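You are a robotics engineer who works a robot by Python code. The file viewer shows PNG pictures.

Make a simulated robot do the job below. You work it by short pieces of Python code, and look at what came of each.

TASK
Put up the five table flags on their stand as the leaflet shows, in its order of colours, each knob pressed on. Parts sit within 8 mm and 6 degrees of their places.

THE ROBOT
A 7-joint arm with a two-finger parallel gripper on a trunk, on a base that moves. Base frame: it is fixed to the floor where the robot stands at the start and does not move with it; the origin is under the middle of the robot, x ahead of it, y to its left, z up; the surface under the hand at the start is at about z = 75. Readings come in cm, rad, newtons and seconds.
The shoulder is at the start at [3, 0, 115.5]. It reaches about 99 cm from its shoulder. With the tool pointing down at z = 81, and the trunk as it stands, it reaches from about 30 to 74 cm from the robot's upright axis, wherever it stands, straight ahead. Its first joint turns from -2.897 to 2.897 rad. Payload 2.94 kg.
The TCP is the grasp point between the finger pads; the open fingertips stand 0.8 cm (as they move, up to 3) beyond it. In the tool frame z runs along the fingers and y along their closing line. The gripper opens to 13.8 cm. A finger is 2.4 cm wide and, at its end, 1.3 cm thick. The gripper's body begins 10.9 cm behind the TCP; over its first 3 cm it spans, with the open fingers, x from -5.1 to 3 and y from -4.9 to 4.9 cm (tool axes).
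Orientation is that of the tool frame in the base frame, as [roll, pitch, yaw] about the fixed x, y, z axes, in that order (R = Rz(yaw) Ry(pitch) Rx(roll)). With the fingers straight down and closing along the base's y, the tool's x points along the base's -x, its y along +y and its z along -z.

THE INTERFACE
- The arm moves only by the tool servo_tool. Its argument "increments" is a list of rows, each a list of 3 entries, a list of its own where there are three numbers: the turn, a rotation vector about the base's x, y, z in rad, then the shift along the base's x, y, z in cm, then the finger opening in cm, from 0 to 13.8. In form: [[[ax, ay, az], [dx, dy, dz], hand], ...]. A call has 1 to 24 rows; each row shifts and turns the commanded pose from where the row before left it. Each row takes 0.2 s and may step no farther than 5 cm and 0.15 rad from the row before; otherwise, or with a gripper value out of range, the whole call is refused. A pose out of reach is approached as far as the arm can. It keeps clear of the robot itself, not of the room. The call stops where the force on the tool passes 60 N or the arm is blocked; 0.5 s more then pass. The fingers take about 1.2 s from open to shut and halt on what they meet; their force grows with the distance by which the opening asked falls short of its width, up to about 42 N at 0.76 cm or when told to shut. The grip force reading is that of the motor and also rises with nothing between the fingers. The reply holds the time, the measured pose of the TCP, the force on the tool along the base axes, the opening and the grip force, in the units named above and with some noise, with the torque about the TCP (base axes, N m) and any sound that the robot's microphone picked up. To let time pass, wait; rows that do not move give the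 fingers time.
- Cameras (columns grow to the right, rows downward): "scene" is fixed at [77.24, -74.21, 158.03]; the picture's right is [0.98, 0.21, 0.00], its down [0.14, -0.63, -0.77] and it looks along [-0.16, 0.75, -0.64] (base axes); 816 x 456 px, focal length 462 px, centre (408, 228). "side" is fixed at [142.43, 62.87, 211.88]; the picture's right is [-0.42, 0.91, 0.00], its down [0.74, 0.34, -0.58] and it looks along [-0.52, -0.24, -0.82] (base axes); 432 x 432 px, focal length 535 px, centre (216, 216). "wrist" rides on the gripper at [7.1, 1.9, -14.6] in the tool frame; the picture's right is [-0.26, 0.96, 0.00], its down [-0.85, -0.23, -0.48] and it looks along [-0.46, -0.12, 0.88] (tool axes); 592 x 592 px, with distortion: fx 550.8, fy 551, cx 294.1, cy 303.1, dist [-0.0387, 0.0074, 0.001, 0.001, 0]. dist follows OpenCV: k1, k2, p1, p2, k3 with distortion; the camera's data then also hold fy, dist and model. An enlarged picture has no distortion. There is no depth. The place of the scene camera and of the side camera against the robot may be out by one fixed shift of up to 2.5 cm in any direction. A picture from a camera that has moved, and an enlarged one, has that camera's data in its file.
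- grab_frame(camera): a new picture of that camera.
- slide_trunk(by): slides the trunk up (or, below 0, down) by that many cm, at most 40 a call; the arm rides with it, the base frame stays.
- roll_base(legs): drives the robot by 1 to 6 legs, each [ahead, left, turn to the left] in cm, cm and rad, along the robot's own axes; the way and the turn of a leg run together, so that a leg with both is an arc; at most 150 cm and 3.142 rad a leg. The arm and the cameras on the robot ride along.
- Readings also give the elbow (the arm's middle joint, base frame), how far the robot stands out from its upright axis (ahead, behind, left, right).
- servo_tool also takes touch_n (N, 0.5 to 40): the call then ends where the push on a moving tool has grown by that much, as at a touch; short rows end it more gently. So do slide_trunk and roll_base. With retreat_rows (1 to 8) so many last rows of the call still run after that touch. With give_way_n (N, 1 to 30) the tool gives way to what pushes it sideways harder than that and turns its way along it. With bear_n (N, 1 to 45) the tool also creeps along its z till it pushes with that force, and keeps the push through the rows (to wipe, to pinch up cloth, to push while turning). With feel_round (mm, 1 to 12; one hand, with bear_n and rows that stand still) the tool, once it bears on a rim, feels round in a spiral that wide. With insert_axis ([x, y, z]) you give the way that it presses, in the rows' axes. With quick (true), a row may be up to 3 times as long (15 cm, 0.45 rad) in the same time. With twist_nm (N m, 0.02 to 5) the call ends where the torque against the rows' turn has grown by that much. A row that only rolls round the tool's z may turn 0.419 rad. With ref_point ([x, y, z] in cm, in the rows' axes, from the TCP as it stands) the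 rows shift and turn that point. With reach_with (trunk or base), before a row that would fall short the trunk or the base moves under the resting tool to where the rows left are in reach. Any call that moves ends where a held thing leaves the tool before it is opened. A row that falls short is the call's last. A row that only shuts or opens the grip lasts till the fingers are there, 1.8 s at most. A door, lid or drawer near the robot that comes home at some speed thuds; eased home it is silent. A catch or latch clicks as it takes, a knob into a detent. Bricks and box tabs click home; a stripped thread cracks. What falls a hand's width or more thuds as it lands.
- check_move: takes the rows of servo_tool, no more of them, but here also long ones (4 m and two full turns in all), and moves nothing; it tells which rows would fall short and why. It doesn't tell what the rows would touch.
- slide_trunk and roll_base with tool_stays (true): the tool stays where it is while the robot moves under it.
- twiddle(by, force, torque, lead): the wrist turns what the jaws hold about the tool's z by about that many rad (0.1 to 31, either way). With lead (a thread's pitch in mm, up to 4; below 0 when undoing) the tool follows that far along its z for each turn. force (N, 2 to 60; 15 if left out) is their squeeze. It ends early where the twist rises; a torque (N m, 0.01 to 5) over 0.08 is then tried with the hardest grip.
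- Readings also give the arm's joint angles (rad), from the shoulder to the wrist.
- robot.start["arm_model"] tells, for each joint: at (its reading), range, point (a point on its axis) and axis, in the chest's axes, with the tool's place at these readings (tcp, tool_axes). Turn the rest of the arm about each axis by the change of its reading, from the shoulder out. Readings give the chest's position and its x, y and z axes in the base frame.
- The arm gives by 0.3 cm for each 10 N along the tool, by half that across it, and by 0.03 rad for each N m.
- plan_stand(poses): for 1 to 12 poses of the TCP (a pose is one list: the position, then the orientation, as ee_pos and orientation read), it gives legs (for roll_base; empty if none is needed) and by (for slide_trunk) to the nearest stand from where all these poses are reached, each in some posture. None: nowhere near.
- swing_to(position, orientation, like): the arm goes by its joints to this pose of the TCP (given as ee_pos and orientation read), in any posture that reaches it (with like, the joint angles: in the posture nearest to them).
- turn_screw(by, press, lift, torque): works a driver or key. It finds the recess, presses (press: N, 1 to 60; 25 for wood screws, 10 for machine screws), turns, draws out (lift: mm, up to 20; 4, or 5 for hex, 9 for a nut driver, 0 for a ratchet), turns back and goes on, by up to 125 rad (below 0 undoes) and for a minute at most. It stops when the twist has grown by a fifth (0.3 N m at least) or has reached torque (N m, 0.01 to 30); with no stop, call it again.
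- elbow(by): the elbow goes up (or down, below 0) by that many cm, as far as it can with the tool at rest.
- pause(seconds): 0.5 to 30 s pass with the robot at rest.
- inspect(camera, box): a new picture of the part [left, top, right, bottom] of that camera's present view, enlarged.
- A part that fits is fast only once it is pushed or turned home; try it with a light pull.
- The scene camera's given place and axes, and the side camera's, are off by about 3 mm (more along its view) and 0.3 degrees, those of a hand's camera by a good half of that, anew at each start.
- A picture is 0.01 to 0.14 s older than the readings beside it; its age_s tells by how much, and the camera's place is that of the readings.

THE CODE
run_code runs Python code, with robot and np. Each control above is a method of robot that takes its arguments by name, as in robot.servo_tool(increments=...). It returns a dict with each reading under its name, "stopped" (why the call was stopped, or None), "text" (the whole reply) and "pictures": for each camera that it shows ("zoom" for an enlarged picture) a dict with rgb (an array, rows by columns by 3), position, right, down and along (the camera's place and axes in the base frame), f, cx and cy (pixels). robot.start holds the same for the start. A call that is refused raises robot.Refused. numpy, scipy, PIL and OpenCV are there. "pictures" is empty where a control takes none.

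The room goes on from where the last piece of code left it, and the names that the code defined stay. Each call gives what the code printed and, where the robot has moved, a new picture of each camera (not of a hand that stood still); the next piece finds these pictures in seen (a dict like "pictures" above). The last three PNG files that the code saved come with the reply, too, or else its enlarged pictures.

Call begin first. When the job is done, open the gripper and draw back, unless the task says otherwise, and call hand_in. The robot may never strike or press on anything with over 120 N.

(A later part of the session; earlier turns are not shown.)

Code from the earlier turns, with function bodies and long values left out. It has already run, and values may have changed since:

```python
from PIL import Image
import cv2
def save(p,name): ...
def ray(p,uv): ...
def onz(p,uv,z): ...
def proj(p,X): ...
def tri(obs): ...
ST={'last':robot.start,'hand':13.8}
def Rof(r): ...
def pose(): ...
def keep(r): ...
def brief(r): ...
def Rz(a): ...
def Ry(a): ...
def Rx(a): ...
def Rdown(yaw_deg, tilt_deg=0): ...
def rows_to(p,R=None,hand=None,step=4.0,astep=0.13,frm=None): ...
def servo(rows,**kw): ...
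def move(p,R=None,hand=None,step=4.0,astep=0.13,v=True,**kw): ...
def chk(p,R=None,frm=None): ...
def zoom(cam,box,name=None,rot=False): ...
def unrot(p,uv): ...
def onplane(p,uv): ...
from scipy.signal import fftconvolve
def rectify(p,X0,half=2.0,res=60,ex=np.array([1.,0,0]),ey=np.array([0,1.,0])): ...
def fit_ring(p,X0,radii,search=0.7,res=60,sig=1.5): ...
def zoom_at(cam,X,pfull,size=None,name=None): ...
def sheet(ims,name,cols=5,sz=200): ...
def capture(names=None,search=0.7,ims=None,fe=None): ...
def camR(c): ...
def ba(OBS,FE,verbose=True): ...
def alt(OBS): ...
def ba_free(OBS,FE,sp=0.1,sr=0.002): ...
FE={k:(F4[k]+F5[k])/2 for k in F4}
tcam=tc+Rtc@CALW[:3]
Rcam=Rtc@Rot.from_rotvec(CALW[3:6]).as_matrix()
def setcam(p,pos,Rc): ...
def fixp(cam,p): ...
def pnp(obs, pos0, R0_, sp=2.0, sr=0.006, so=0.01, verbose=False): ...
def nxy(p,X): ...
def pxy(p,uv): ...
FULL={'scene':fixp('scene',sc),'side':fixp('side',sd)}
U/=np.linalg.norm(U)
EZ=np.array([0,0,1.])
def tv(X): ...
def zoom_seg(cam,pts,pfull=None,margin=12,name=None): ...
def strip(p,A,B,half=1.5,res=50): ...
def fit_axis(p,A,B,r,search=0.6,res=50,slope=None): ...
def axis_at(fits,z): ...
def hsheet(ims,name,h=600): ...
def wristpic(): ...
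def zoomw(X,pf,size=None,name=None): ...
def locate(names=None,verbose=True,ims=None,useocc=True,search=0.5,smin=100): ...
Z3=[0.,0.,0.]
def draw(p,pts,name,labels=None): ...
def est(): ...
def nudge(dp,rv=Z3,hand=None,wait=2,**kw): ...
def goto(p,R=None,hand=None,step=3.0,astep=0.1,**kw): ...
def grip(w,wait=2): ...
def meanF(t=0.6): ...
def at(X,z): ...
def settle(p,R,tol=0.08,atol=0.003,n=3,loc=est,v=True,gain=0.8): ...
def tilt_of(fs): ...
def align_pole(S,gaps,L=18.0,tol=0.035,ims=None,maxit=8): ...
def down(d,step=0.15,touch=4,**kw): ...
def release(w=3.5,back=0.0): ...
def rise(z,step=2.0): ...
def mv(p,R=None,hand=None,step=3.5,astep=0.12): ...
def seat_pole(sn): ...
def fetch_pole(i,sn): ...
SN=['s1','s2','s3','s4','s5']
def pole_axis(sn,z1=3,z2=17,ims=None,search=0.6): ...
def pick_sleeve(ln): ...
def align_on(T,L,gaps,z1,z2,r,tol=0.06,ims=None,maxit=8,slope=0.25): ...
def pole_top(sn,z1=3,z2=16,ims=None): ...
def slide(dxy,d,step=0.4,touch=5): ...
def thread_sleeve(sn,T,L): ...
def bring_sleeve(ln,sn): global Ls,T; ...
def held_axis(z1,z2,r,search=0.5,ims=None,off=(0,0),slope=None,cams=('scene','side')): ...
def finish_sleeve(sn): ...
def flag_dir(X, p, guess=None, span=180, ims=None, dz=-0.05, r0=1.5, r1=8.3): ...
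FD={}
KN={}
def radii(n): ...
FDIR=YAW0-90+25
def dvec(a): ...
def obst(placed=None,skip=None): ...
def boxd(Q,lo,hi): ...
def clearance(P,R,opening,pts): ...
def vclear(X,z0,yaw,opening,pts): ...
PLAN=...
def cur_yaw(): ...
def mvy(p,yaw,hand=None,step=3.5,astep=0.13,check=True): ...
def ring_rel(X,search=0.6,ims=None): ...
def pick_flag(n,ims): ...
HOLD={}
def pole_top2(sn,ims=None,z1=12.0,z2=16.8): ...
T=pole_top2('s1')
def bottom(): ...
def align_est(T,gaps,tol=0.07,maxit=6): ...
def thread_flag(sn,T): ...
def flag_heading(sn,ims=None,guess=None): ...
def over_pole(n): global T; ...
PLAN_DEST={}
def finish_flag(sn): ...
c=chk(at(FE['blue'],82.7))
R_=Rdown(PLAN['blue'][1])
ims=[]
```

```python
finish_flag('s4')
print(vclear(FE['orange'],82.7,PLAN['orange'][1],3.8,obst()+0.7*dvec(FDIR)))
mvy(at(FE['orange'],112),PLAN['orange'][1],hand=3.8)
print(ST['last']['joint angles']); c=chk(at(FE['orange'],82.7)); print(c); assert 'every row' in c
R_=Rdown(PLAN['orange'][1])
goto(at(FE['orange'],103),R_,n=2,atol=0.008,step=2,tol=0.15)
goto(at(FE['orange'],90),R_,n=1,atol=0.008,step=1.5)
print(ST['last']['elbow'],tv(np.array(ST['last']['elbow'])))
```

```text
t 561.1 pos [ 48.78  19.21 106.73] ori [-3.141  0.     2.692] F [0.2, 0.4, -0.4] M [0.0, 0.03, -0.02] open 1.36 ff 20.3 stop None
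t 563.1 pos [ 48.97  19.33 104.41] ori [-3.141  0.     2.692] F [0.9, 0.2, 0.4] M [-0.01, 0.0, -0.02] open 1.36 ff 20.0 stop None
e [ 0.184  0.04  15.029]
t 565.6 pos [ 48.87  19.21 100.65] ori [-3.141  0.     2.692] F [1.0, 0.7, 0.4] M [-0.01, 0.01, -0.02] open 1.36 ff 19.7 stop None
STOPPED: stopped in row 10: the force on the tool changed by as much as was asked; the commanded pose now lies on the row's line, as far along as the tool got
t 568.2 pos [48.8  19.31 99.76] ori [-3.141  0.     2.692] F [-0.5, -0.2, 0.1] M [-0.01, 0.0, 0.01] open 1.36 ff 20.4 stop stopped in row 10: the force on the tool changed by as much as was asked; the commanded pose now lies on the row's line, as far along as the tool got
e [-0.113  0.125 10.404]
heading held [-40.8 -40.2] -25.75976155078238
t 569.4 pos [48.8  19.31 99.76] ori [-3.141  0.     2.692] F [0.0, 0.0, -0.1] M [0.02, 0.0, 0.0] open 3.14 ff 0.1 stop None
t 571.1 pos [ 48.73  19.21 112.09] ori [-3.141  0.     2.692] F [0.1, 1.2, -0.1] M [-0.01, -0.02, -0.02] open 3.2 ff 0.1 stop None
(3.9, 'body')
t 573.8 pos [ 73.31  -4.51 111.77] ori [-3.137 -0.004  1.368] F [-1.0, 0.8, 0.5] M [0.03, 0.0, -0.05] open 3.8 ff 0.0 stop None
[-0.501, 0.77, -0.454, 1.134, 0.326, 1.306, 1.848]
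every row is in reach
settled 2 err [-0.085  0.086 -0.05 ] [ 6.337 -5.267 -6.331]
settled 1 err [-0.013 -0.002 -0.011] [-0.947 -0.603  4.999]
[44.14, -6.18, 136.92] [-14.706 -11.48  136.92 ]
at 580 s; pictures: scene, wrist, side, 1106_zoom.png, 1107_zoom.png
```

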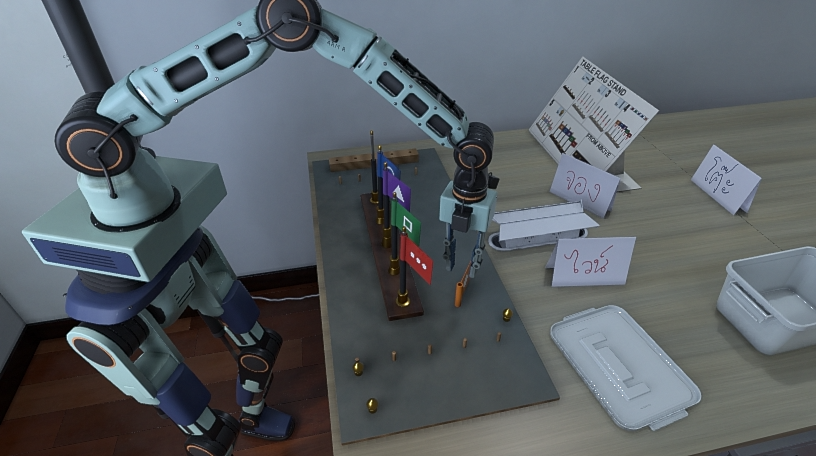

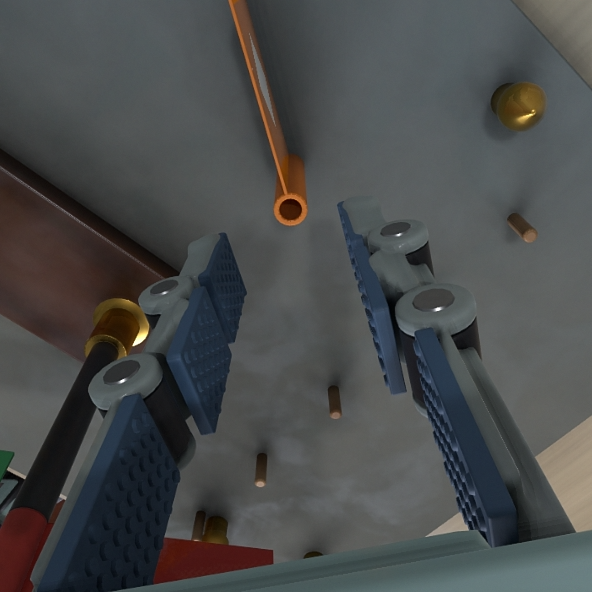

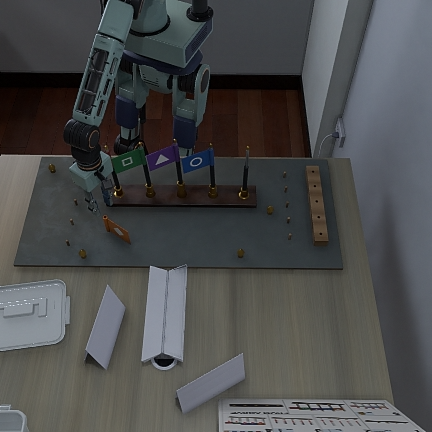

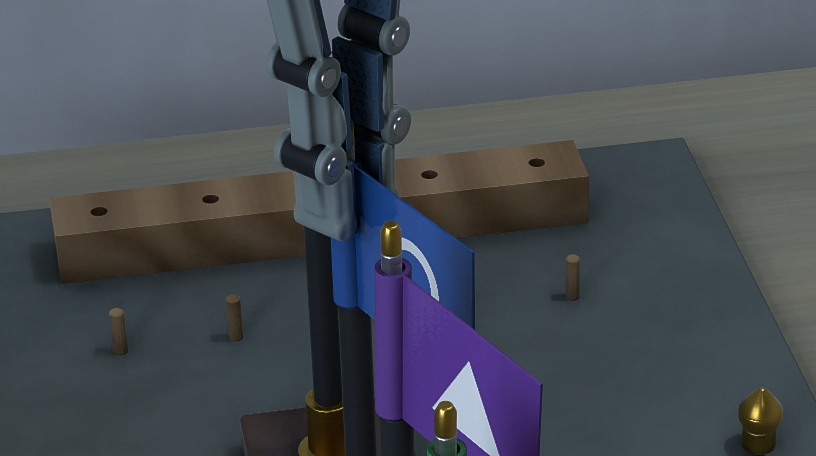

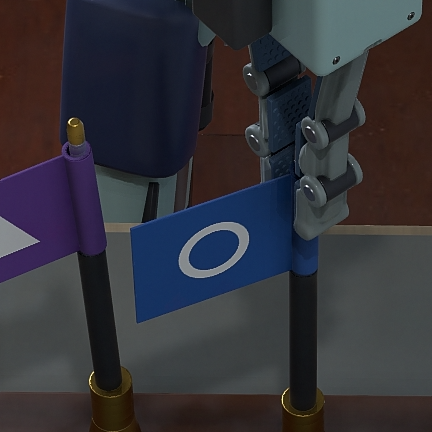

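```python
ims=[]
pick_flag('orange',ims); print(HOLD)
rise(113,2.5)
PLAN_DEST['orange']=PLAN['orange'][1]+FDIR-FD['orange']+360
over_pole('orange')
```

```text
settled 1 err [-0.098  0.044  0.079] [-1.184  1.235  4.371]
tube in tool [ 0.015  0.031 -0.06 ] 136
t 583.2 pos [73.01 -4.46 82.9 ] ori [-3.141  0.002  1.376] F [-0.8, 0.7, -0.1] M [-0.01, -0.03, -0.01] open 2.01 ff 0.2 stop None
t 584.4 pos [73.01 -4.46 82.9 ] ori [-3.141  0.002  1.376] F [-0.4, 0.5, 0.3] M [-0.01, -0.02, -0.03] open 1.39 ff 21.8 stop None
tube in tool [ 0.018 -0.038 -0.059] 103
t 585.8 pos [73.11 -4.54 84.83] ori [-3.141  0.002  1.376] F [0.6, 0.2, 0.3] M [-0.01, 0.04, 0.02] open 1.39 ff 21.5 stop None
{'top': array([ 0.018, -0.038, -0.059]), 'L': np.float64(6.87882811643442), 'axis': array([0.001, 0.001, 1.   ]), 'name': 'orange', 'len': 6.88}
t 588.7 pos [ 73.13  -4.36 113.27] ori [-3.14   0.002  1.376] F [1.1, -0.2, 0.4] M [-0.03, 0.0, -0.01] open 1.39 ff 21.9 stop None
s5 top off [-0.053  0.04  19.1  ] [0.39, 0.392] [1.96, 1.9]
t 596.1 pos [ 44.64  28.34 112.71] ori [ 3.14  -0.001 -0.719] F [1.1, 0.8, -0.2] M [0.0, 0.01, -0.01] open 1.39 ff 21.1 stop None
settled 0 err [ 0.102 -0.062  0.005] [-0.639  0.432  0.831]
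e [ 0.14  -0.061  2.663]
e [ 0.052 -0.007  1.371]
e [-0.02   0.066  0.538]
at 598 s; pictures: scene, wrist, side, b.png, c.png, a.png
```

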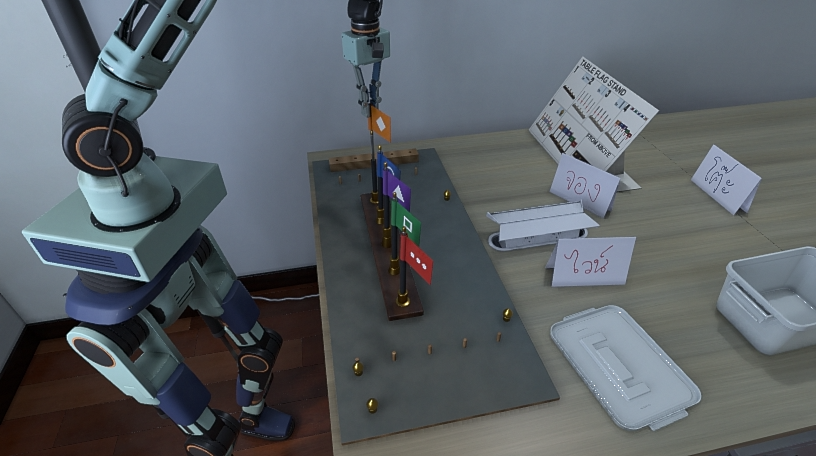

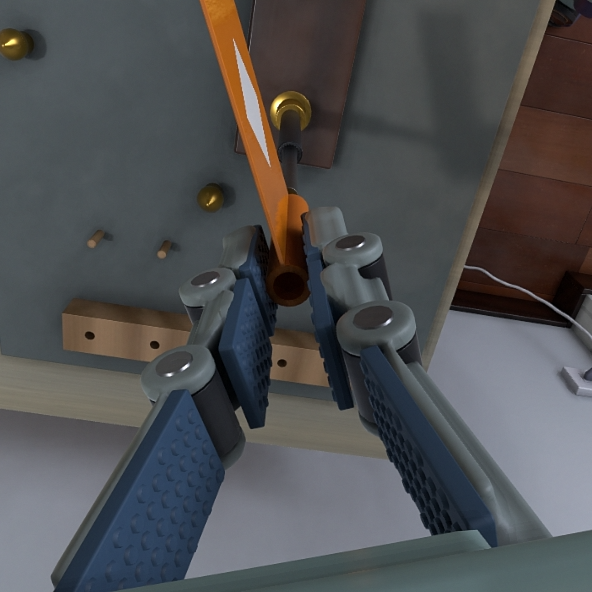

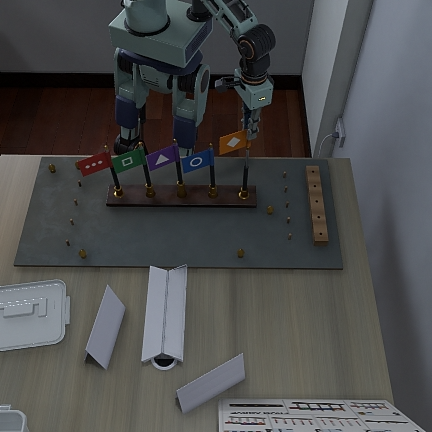

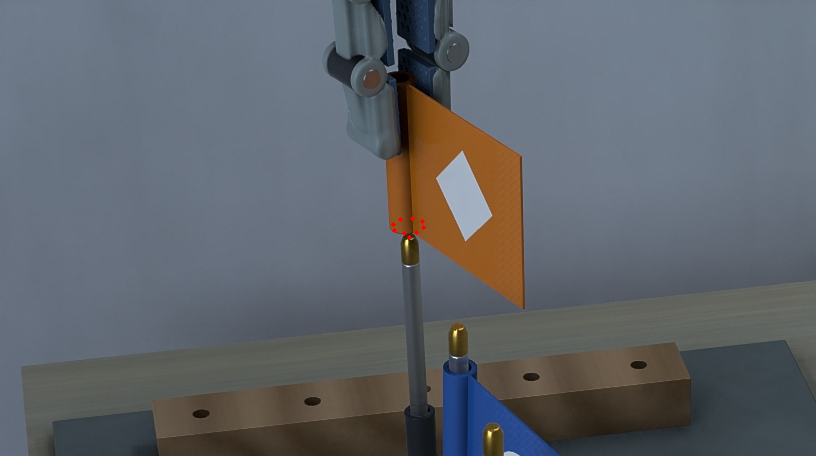

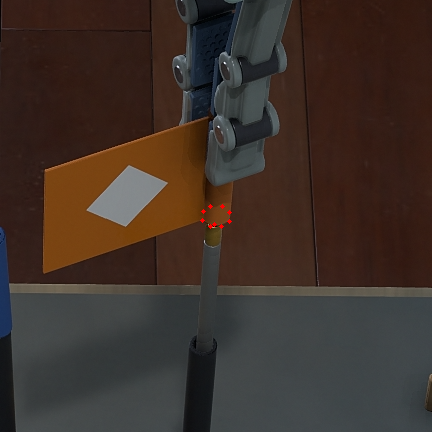

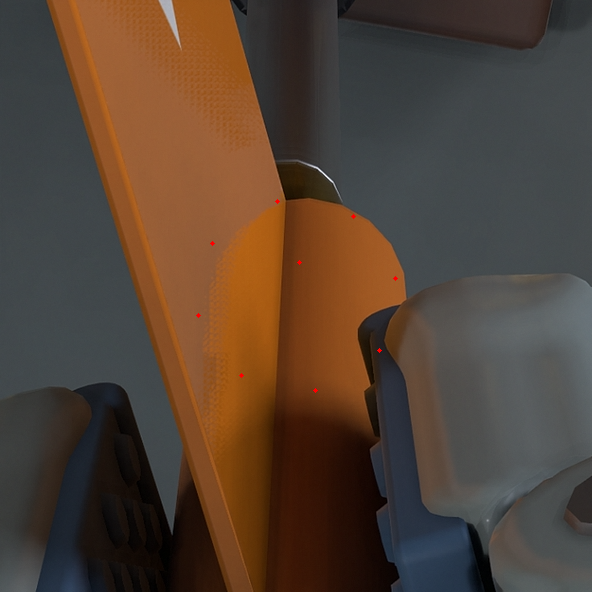

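```python
nudge(-0.08*pose()[1][:,1])
finish_flag('s5')
mvy(at(KN['k1'],112),60,hand=4.5)
keep(robot.pause(seconds=1))
pts=[FE[s]+[0,0,19.1] for s in SN]+[FE[s]+[0,0,17.3]+8.8*dvec(FDIR) for s in SN]
Za=zoom_seg('scene',pts); draw(Za,pts,'b.png')
Zb=zoom_seg('side',pts); draw(Zb,pts,'c.png')
```

```text
t 602.4 pos [ 44.61  28.27 105.35] ori [-3.141  0.002 -0.711] F [-0.6, -0.1, -0.3] M [0.0, 0.0, -0.02] open 1.39 ff 21.6 stop None
t 604.5 pos [ 44.76  28.   102.97] ori [ 3.141  0.001 -0.711] F [0.3, 0.3, -0.9] M [-0.03, -0.04, 0.0] open 1.39 ff 21.4 stop None
e [ 0.045 -0.183 14.977]
t 606.9 pos [44.73 28.27 99.25] ori [ 3.141  0.001 -0.711] F [0.0, -0.2, 0.3] M [-0.01, 0.0, 0.02] open 1.39 ff 20.9 stop None
STOPPED: stopped in row 11: the force on the tool changed by as much as was asked; the commanded pose now lies on the row's line, as far along as the tool got
t 609.6 pos [44.94 28.23 98.31] ori [-3.14   0.001 -0.711] F [0.6, -0.1, 0.4] M [-0.01, -0.04, -0.01] open 1.39 ff 21.7 stop stopped in row 11: the force on the tool changed by as much as was asked; the commanded pose now lies on the row's line, as far along as the tool got
e [ 0.17   0.015 10.35 ]
heading held [-40.8 -39.6] 139.26270076619846
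t 611.2 pos [44.94 28.23 98.31] ori [ 3.141  0.001 -0.711] F [0.2, 0.0, 0.0] M [-0.01, 0.04, 0.02] open 3.23 ff 0.3 stop None
t 613.1 pos [ 44.86  28.22 111.98] ori [-3.14   0.002 -0.711] F [-0.6, -1.2, 0.1] M [0.01, 0.01, -0.01] open 3.23 ff 0.0 stop None
t 615.8 pos [ 46.4   37.46 112.05] ori [-3.137  0.    -2.095] F [0.1, 0.0, -0.1] M [0.03, -0.02, 0.05] open 4.55 ff 0.1 stop None
at 617 s; pictures: scene, wrist, side, b.png, c.png
```

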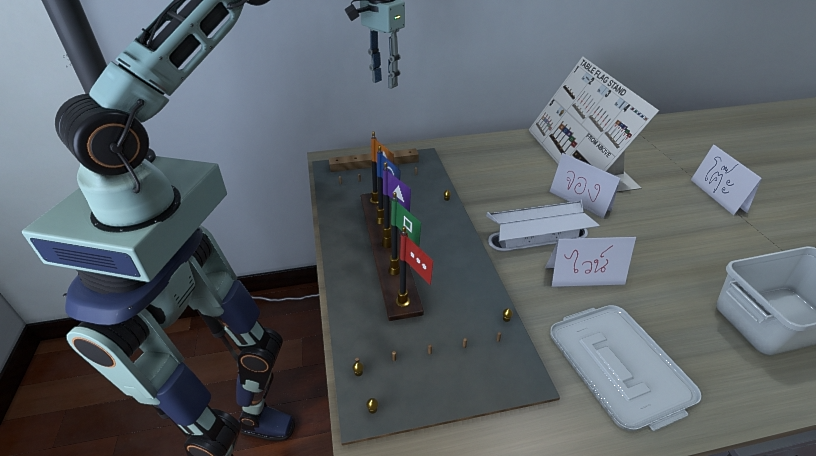

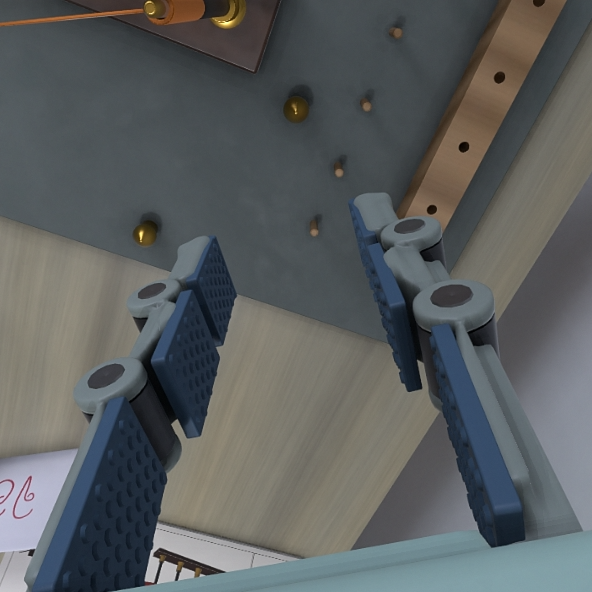

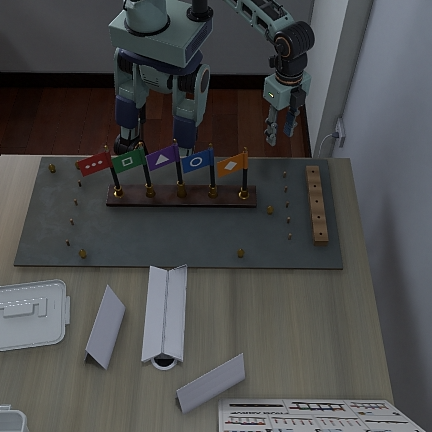

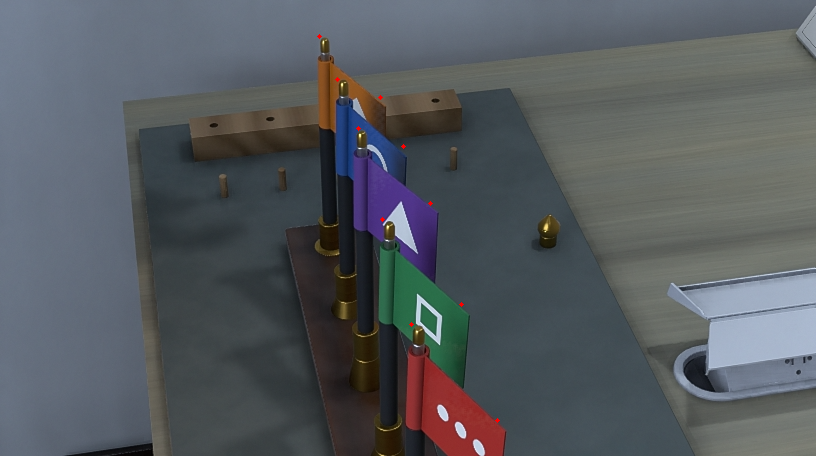

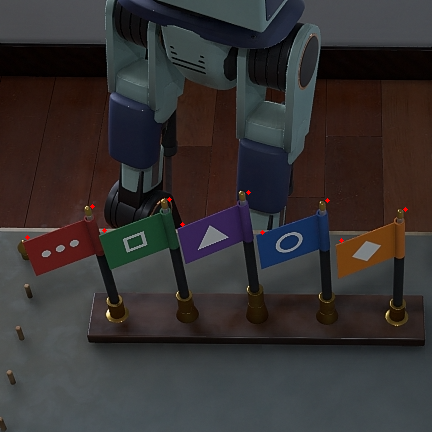

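```python
def pole_tip(sn,ims=None,guess=None):
    G=FE[sn]+0.68*dvec(FDIR) if guess is None else at(guess,FE[sn][2])
    for it in range(2):
        A=G+[0,0,18.7];B=G+[0,0,17.7]
        if it==0: zs={c:zoom_seg(c,[A,B]) for c in('scene','side')}
        fs=[fit_axis(zs[c],A,B,0.385,0.3 if it==0 else 0.1,slope=0) for c in zs]
        G=at(axis_at(fs,FE[sn][2]+18.2),FE[sn][2])
    T=FE[sn]+(G-FE[sn])*(19.15+1.5)/(18.2+1.5)+[0,0,19.15]
    if ims is not None:
        for c in zs:
            z=zs[c]; im=z['rgb'].copy()
            pts=[T+0.2*dvec(a) for a in range(0,360,45)]
            uv=proj(z,T); big=cv2.resize(im[int(uv[1])-25:int(uv[1])+55,int(uv[0])-40:int(uv[0])+40],None,fx=3,fy=3,interpolation=cv2.INTER_CUBIC)
            for q in proj(z,np.array(pts)): cv2.circle(big,(int((q[0]-int(uv[0])+40.5)*3),int((q[1]-int(uv[1])+25.5)*3)),1,(255,0,0),-1)
            ims.append(big)
    print(sn,'tip',T-FE[sn],np.linalg.norm((T-FE[sn])[:2]).round(2),[round(float(f['r']),3) for f in fs],[round(float(f['s']),2) for f in fs]); return T
ims=[]; TIP={sn:pole_tip(sn,ims) for sn in SN}; sheet(ims,'a.png',4,240)
z=zoom_seg('scene',[KN['k5']]); X=KN['k5']
im,a,n,s,g=strip(z,at(X,81),at(X,74.5),2.0,100)
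for zz in np.arange(75,81,0.5): cv2.line(im,(0,int((81-zz)*100)),(20,int((81-zz)*100)),(255,255,0),1); cv2.putText(im,str(zz),(22,int((81-zz)*100)+4),0,0.4,(255,255,0),1)
for x in np.arange(-1.5,1.6,0.5): cv2.line(im,(int(200+x*100),0),(int(200+x*100),20),(255,255,0),1)
Image.fromarray(im).save('b.png')
zoomw(KN['k2'],wristpic(),name='c.png')
```

```text
s1 tip [ 0.591 -0.379 19.15 ] 0.7 [0.38, 0.38] [2.55, 1.79]
s2 tip [ 0.611 -0.491 19.15 ] 0.78 [0.38, 0.4] [3.22, 2.8]
s3 tip [ 0.445 -0.595 19.15 ] 0.74 [0.37, 0.41] [2.93, 2.7]
s4 tip [ 0.599 -0.368 19.15 ] 0.7 [0.38, 0.38] [2.56, 2.27]
s5 tip [ 0.557 -0.415 19.15 ] 0.69 [0.38, 0.38] [3.0, 2.08]
at 617 s; pictures: a.png, b.png, c.png
```

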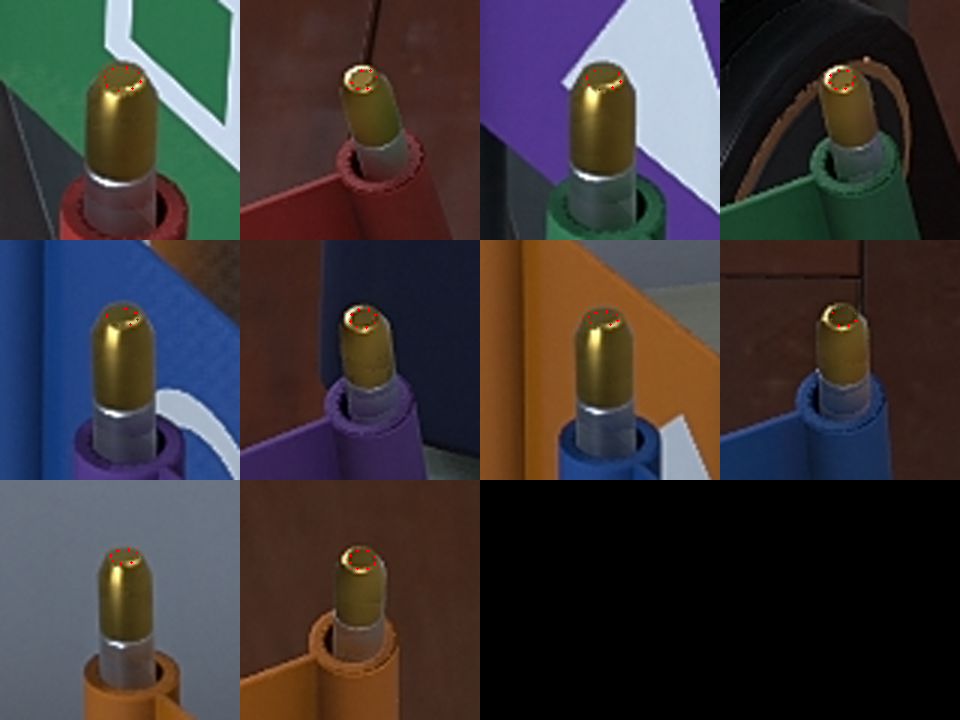

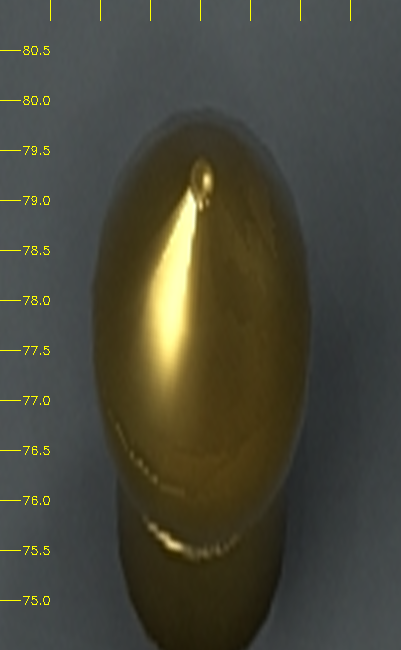

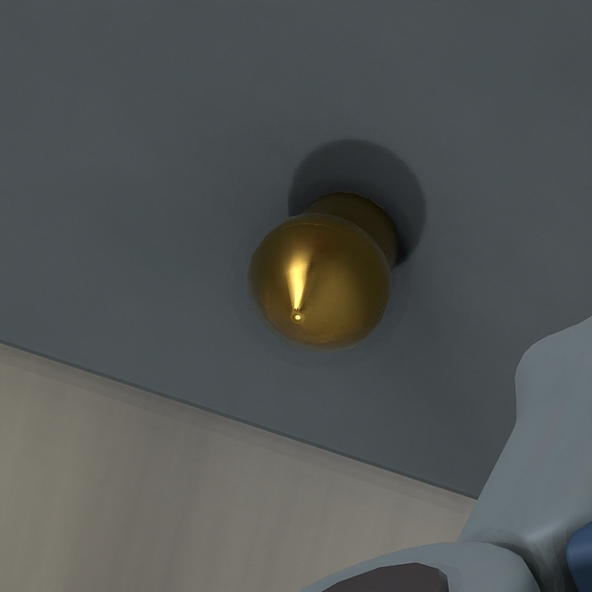

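```python
def fit_disc(p,C,r,search=0.5,res=60):
    C=np.array(C,float); d=C-p['position']; d/=np.linalg.norm(d)
    ex=np.cross(d,EZ); ex/=np.linalg.norm(ex); ey=np.cross(d,ex)
    im,n=rectify(p,C,r+search+0.25,res,ex,ey)
    f=cv2.GaussianBlur(np.sqrt(im.astype(np.float32)+4),(0,0),1.5); G=0
    for c in range(3): G=G+(cv2.Sobel(f[...,c],cv2.CV_32F,1,0)+1j*cv2.Sobel(f[...,c],cv2.CV_32F,0,1))**2
    G=G/(np.abs(G)+1e-6)**0.75
    m=int((r+0.15)*res); g=np.arange(-m,m+1); kx,ky=np.meshgrid(g,g); rr=np.hypot(kx,ky); ph=np.arctan2(ky,kx)
    K=np.exp(-0.5*((rr-r*res)/1.8)**2)/(r*res)*np.exp(-2j*ph)
    Sx=fftconvolve(G,K[::-1,::-1],mode='same').real; s=int(search*res)
    iy,ix=np.unravel_index(np.argmax(Sx[n-s:n+s+1,n-s:n+s+1]),(2*s+1,2*s+1)); iy+=n-s; ix+=n-s
    X=C+ex*(ix-n)/res+ey*(iy-n)/res; vis=im.copy()
    for a in np.arange(0,6.28,0.3): cv2.circle(vis,(int(round(ix+r*res*np.cos(a))),int(round(iy+r*res*np.sin(a)))),1,(0,255,0),-1)
    return X,Sx[iy,ix],vis
KC={};ims=[]
for n in KN:
    C=at(KN[n],77.95); obs=[]
    for c in('scene','side'):
        if n=='k1' and c=='scene': continue
        z=zoom_seg(c,[C]); X,s,vis=fit_disc(z,C,1.08); ims.append(vis); obs.append((z,proj(z,X)))
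    if n in('k1','k2'):
        z=zoomw(C,wristpic()); X,s,vis=fit_disc(z,C,1.08); ims.append(vis); obs.append((z,proj(z,X)))
    X,e=tri(obs); KC[n]=X; print(n,X,np.round(e,3))
sheet(ims,'a.png',6,180)
pts=obst()+0.7*dvec(FDIR)
def kpose(C,yaw,tilt):
    R=Rdown(yaw,tilt); return np.array(C)-R@[0,0,1.15],R
for n,tilt in [('k1',0),('k2',20),('k3',12),('k4',0),('k5',0)]:
    out=[]
    for y in range(-90,136,15):
        P,R=kpose(at(KC[n],77.95),y,tilt); out.append((y,min(clearance(P+[0,0,dz],R,4.2,pts) for dz in np.arange(0,30,1.))[0]))
    print(n,out)
pegs=[tri([(FULL['scene'],a),(FULL['side'],b)])[0] for a,b in [((357,359.5),(82,162)),((394,352),(79,181))]]; print(pegs,[tv(p) for p in pegs],tv(KC['k4']))
```

```text
k1 [46.565 37.745 78.093] [0.045 0.045]
k2 [64.666 35.602 78.058] [0.054 0.035 0.075]
k3 [84.242 -6.163 77.92 ] [0.009 0.009]
k4 [ 55.959 -26.16   77.951] [0.023 0.023]
k5 [ 60.832 -33.068  77.873] [0.011 0.011]
k1 [(-90, 4.8), (-75, 4.5), (-60, 4.9), (-45, 4.3), (-30, 4.4), (-15, 4.9), (0, 4.9), (15, 4.5), (30, 4.3), (45, 4.9), (60, 2.7), (75, 0.5), (90, -1.4), (105, -1.5), (120, 0.1), (135, 2.1)]
k2 [(-90, 14.6), (-75, 14.3), (-60, 14.3), (-45, 13.8), (-30, 11.6), (-15, 9.1), (0, 7.1), (15, 5.0), (30, 2.9), (45, 1.6), (60, 1.4), (75, 3.6), (90, 7.0), (105, 9.9), (120, 12.6), (135, 13.7)]
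k3 [(-90, 13.3), (-75, 12.9), (-60, 12.5), (-45, 11.5), (-30, 9.4), (-15, 6.8), (0, 5.1), (15, 4.4), (30, 2.7), (45, 3.0), (60, 5.1), (75, 8.0), (90, 11.0), (105, 12.4), (120, 12.9), (135, 13.1)]
k4 [(-90, 6.2), (-75, 7.4), (-60, 9.0), (-45, 11.0), (-30, 11.9), (-15, 11.5), (0, 11.5), (15, 11.9), (30, 11.7), (45, 12.0), (60, 11.8), (75, 11.7), (90, 11.7), (105, 11.5), (120, 11.6), (135, 12.1)]
k5 [(-90, 8.7), (-75, 9.5), (-60, 11.1), (-45, 13.1), (-30, 15.2), (-15, 15.4), (0, 15.0), (15, 14.8), (30, 15.1), (45, 15.1), (60, 15.2), (75, 15.3), (90, 15.0), (105, 15.3), (120, 14.8), (135, 14.9)]
[array([ 55.355, -24.926,  78.775]), array([ 62.217, -21.569,  78.531])] [array([-12.167, -33.176,  78.775]), array([ -4.531, -32.929,  78.531])] [-12.122 -34.549  77.951]
at 617 s; pictures: a.png
```

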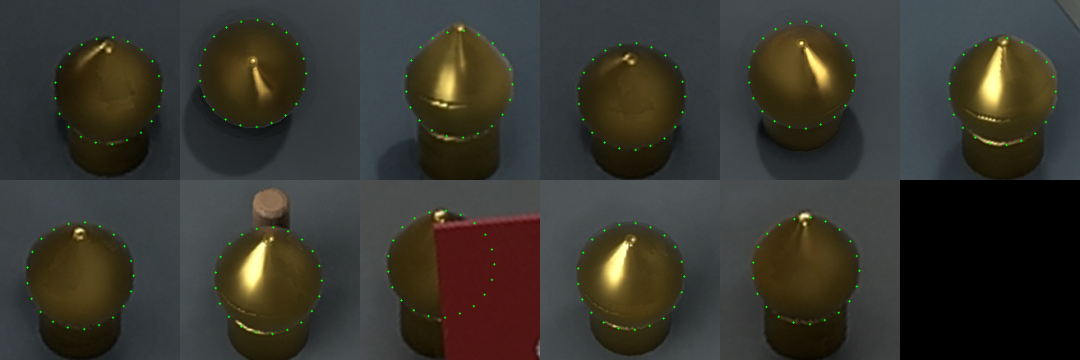

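```python
for n in KC: KC[n][2]=77.95
KC['k1'][:2]=[46.57,37.72]
def knob_rel(C,ims=None,search=0.5):
    pw=wristpic(); R=camR(pw)@Rcam.T; P=pw['position']-R@tcam
    z=zoomw(C,pw,130); X,s,vis=fit_disc(z,C,1.08,search)
    if ims is not None: ims.append(vis)
    Y=onz(z,proj(z,X),C[2]); return Y,s,P,R
def mvR(p,yaw,tilt,hand=None):
    # change of tilt and a small change of yaw
    R=Rdown(yaw,tilt); c=chk(p,R)
    if 'every row' not in c: print(c); raise RuntimeError('reach')
    mv(p,R,hand,step=3,astep=0.1); ST['yaw']=yaw
def down_to_knob(n,yaw,tilt,ims,hand=4.2):
    C=KC[n]; P,R=kpose(C,yaw,tilt)
    c=chk(P,R); print(c); assert 'every row' in c
    goto(at(P,103),R,hand=hand,n=2,atol=0.008,step=2,tol=0.15)
    goto(P+[0,0,6],R,n=1,atol=0.008,step=2)
    Y,s,_,_=knob_rel(C,ims); print('knob seen',Y-C,round(s))
    if np.linalg.norm(Y-C)>0.35: raise RuntimeError('knob off')
    goto(P+[0,0,1.0],R,step=1.2,n=1,tol=0.1,atol=0.007)
    Pn,_=est(); r=slide((P-Pn)[:2]*0.8,Pn[2]-P[2],0.3,4)
    if r['stopped']: raise RuntimeError('touch')
    for it in range(3):
        Y,s,Pn,Rn=knob_rel(C,ims); q=Rn.T@(Y-Pn); print('knob in tool',q,round(s))
        if abs(q[1])<0.08 and abs(q[0])<0.15: break
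        d=Rn@np.array([q[0],q[1],0]); nudge([0.8*d[0],0.8*d[1],0])
def grip_knob(n,ims):
    C=KC[n]
    grip(2.8,0); r=grip(1.3)
    if not(1.7<r['opening']<2.4 and r['finger_force']>8): raise RuntimeError('grip')
    Y,s,P,R=knob_rel(C,ims,0.3); q=R.T@(Y-P); print('knob in tool',q,round(s))
    HOLD.update(top=q,axis=R.T@np.array([0,0,-1.]),len=2.0,name=n)
    zoomw(C,wristpic(),130,'b.png')
    r=servo([[Z3,[0,0,0.4],1.3]]*8,touch_n=6); brief(r)
    if r['stopped']: raise RuntimeError('stopped')
    zoomw(est()[0]+est()[1]@q,wristpic(),130,'c.png')
mvy(at(KC['k1'],112),-65.8,hand=4.2)
ims=[]; down_to_knob('k1',-65.8,0,ims); sheet(ims,'a.png',4,240)
```

```text
t 620.6 pos [ 46.57  37.67 112.05] ori [-3.137  0.     1.994] F [-0.4, 0.6, 0.5] M [0.0, 0.01, -0.01] open 4.25 ff 0.3 stop None
every row is in reach
settled 0 err [ 0.016 -0.028  0.016] [-2.489 -2.364 -0.212]
settled 1 err [ 0.059 -0.008 -0.025] [ 2.996  0.106 -0.515]
knob seen [-0.08  -0.029  0.   ] 44
settled 1 err [-0.009  0.004  0.077] [ 0.694  1.235 -0.826]
t 628.4 pos [46.62 37.67 79.17] ori [ 3.141 -0.001  1.992] F [-0.1, -0.3, 0.1] M [-0.02, 0.0, 0.04] open 4.18 ff 0.1 stop None
knob in tool [ 0.011 -0.105  1.2  ] 49
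knob in tool [-0.012  0.02   1.139] 47
at 629 s; pictures: scene, wrist, side, a.png
```

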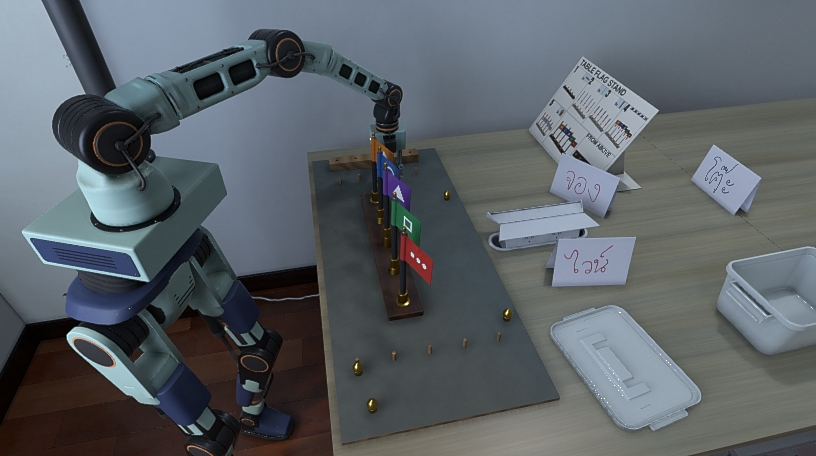

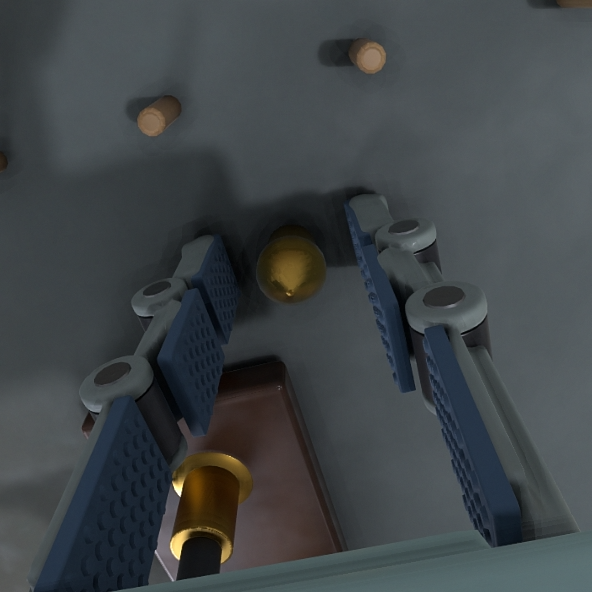

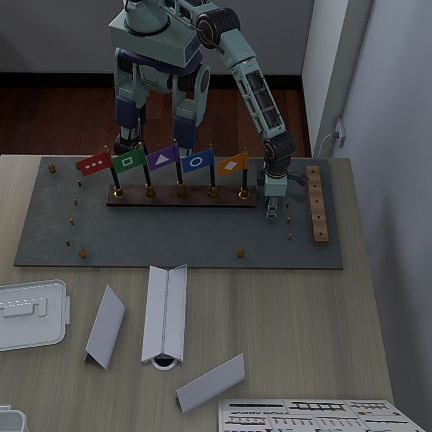

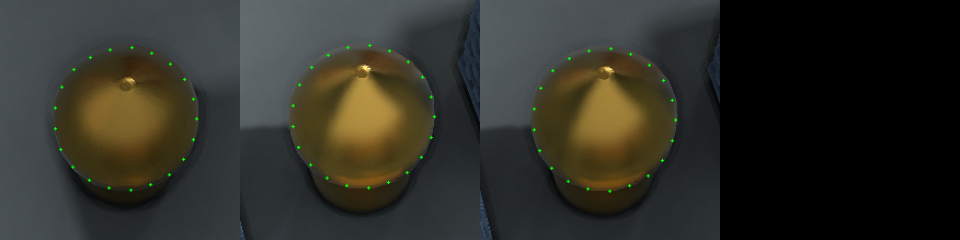

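```python
ims=[]; zoomw(KC['k1'],wristpic(),130,'a.png'); grip_knob('k1',ims); print(HOLD)
```

```text
t 629.8 pos [46.47 37.71 79.12] ori [ 3.141 -0.001  1.992] F [0.6, -0.2, 0.4] M [0.04, -0.02, -0.01] open 2.8 ff 0.5 stop None
t 630.9 pos [46.47 37.7  79.12] ori [ 3.141 -0.001  1.992] F [0.8, -1.0, -0.3] M [0.04, -0.01, -0.02] open 2.1 ff 41.0 stop None
knob in tool [-0.029 -0.088  1.183] 51
t 633.0 pos [46.58 37.51 82.36] ori [ 3.141 -0.001  1.992] F [-0.4, 0.4, 0.6] M [0.0, 0.0, 0.01] open 2.1 ff 41.5 stop None
{'top': array([-0.029, -0.088,  1.183]), 'L': np.float64(6.87882811643442), 'axis': array([-0.002,  0.001,  1.   ]), 'name': 'k1', 'len': 2.0}
at 633 s; pictures: scene, wrist, side, a.png, b.png, c.png
```

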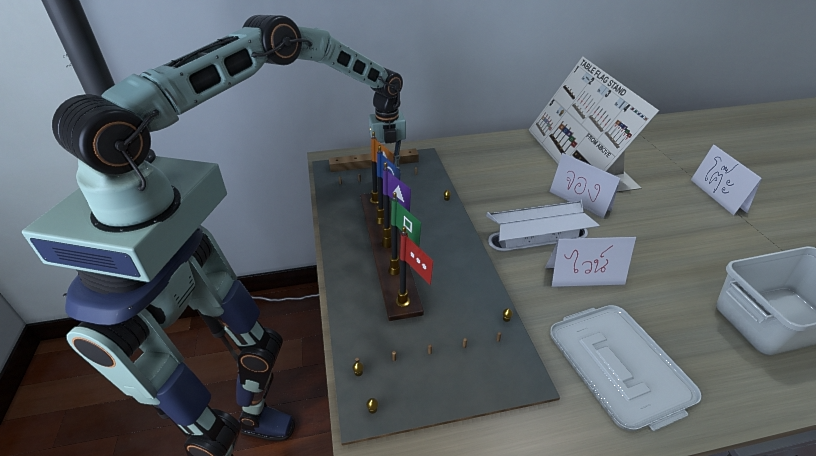

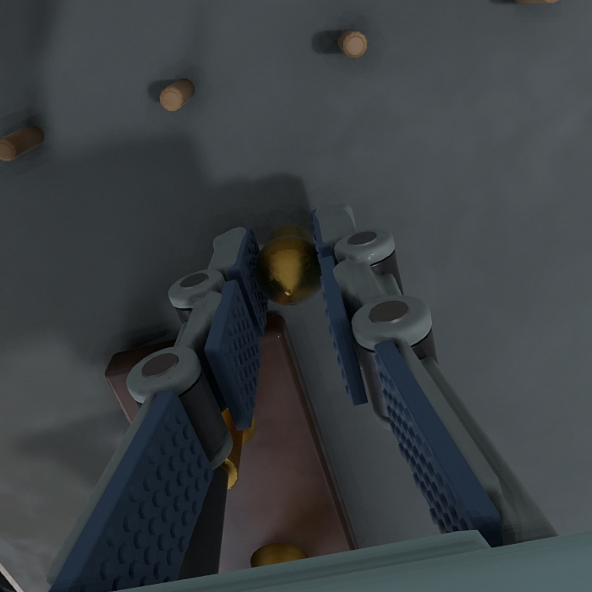

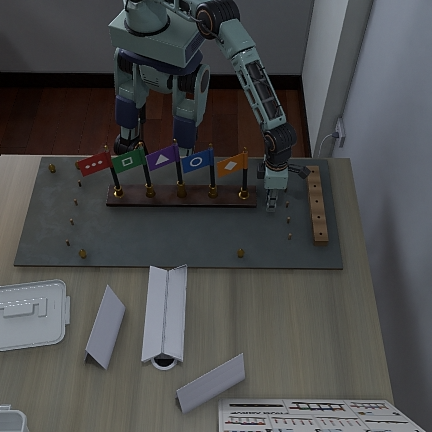

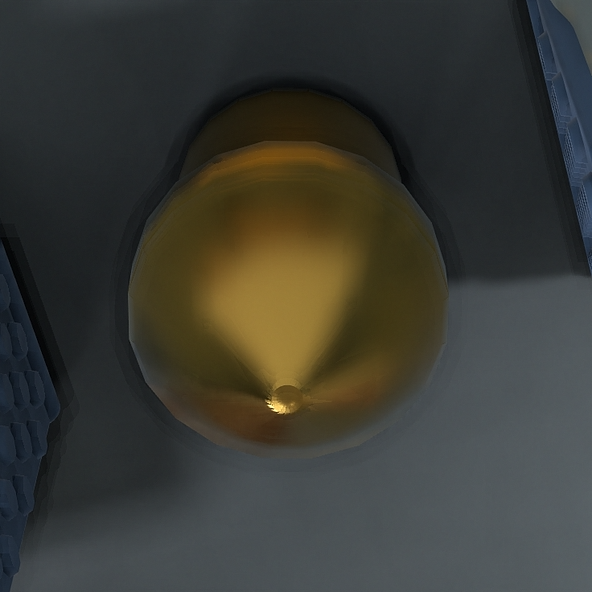

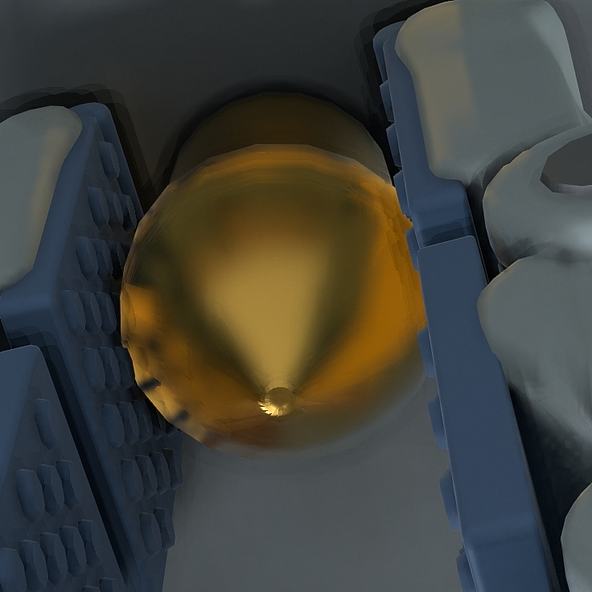

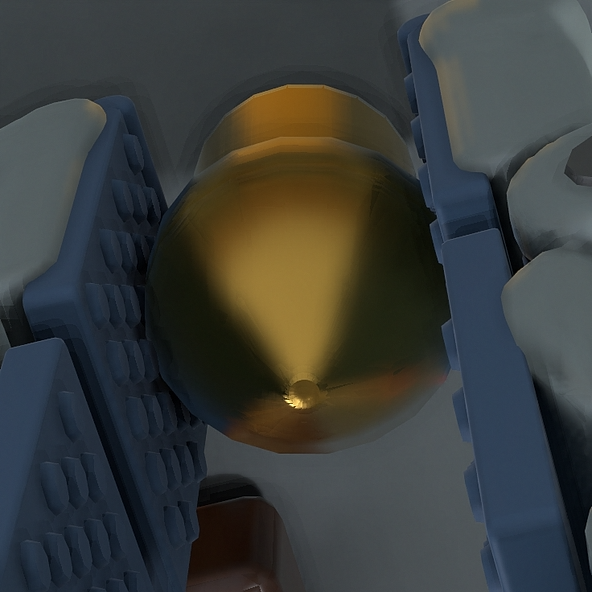

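```python
HOLD['top'][1]=-0.04
KY=FDIR+90
def knob_over(sn,tilt=0,yaw=None):
    global T
    yaw=KY if yaw is None else yaw
    T=pole_tip(sn)
    R=Rdown(yaw,tilt); off=R@(HOLD['top']+HOLD['axis']*2.0)
    P=T+[0,0,3.3]-off
    if tilt==0: mvy(at(P,112),yaw)
    else: mvR(at(P,112),yaw,tilt)
    goto(P,R,step=2,n=2,atol=0.008,tol=0.12)
    pw=wristpic(); z=zoomw(T,pw); Y,s,vis=fit_ring(z,T,[0.2,0.27],0.3,res=120)
    print('tip seen by wrist',Y-T,round(s),'bottom',bottom()-T)
    align_est(T,[1.2,0.45],tol=0.06)
    Bt=bottom(); pts=[Bt+0.82*dvec(a) for a in range(0,360,45)]+[T]
    Za=zoom_seg('scene',pts); draw(Za,pts,'b.png')
    Zb=zoom_seg('side',pts); draw(Zb,pts,'c.png')
    pw=wristpic(); Zc=zoomw(Bt,pw,130); draw(Zc,pts,'a.png')
    sheet([np.array(Image.open('a.png')),z['rgb'],vis],'a.png',3,450)
rise(112,2.5)
knob_over('s5')
```

```text
t 635.8 pos [ 46.56  37.52 112.  ] ori [-3.14   0.001  1.992] F [-0.4, 0.6, -1.7] M [0.0, 0.0, -0.01] open 2.1 ff 41.1 stop None
s5 tip [ 0.557 -0.415 19.15 ] 0.69 [0.38, 0.38] [3.03, 2.14]
t 639.3 pos [ 45.22  27.65 112.03] ori [ 3.138  0.    -2.282] F [0.1, 0.4, -0.3] M [0.02, -0.04, -0.02] open 2.1 ff 41.2 stop None
settled 2 err [ 0.039 -0.124  0.006] [ 1.069 -2.58  -0.634]
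tip seen by wrist [ 0.064 -0.022  0.   ] 148 bottom [ 0.047 -0.121  3.306]
e [ 0.047 -0.121  3.306]
e [0.029 0.251 1.252]
e [ 0.038 -0.035  0.462]
at 643 s; pictures: scene, wrist, side, b.png, c.png, a.png
```

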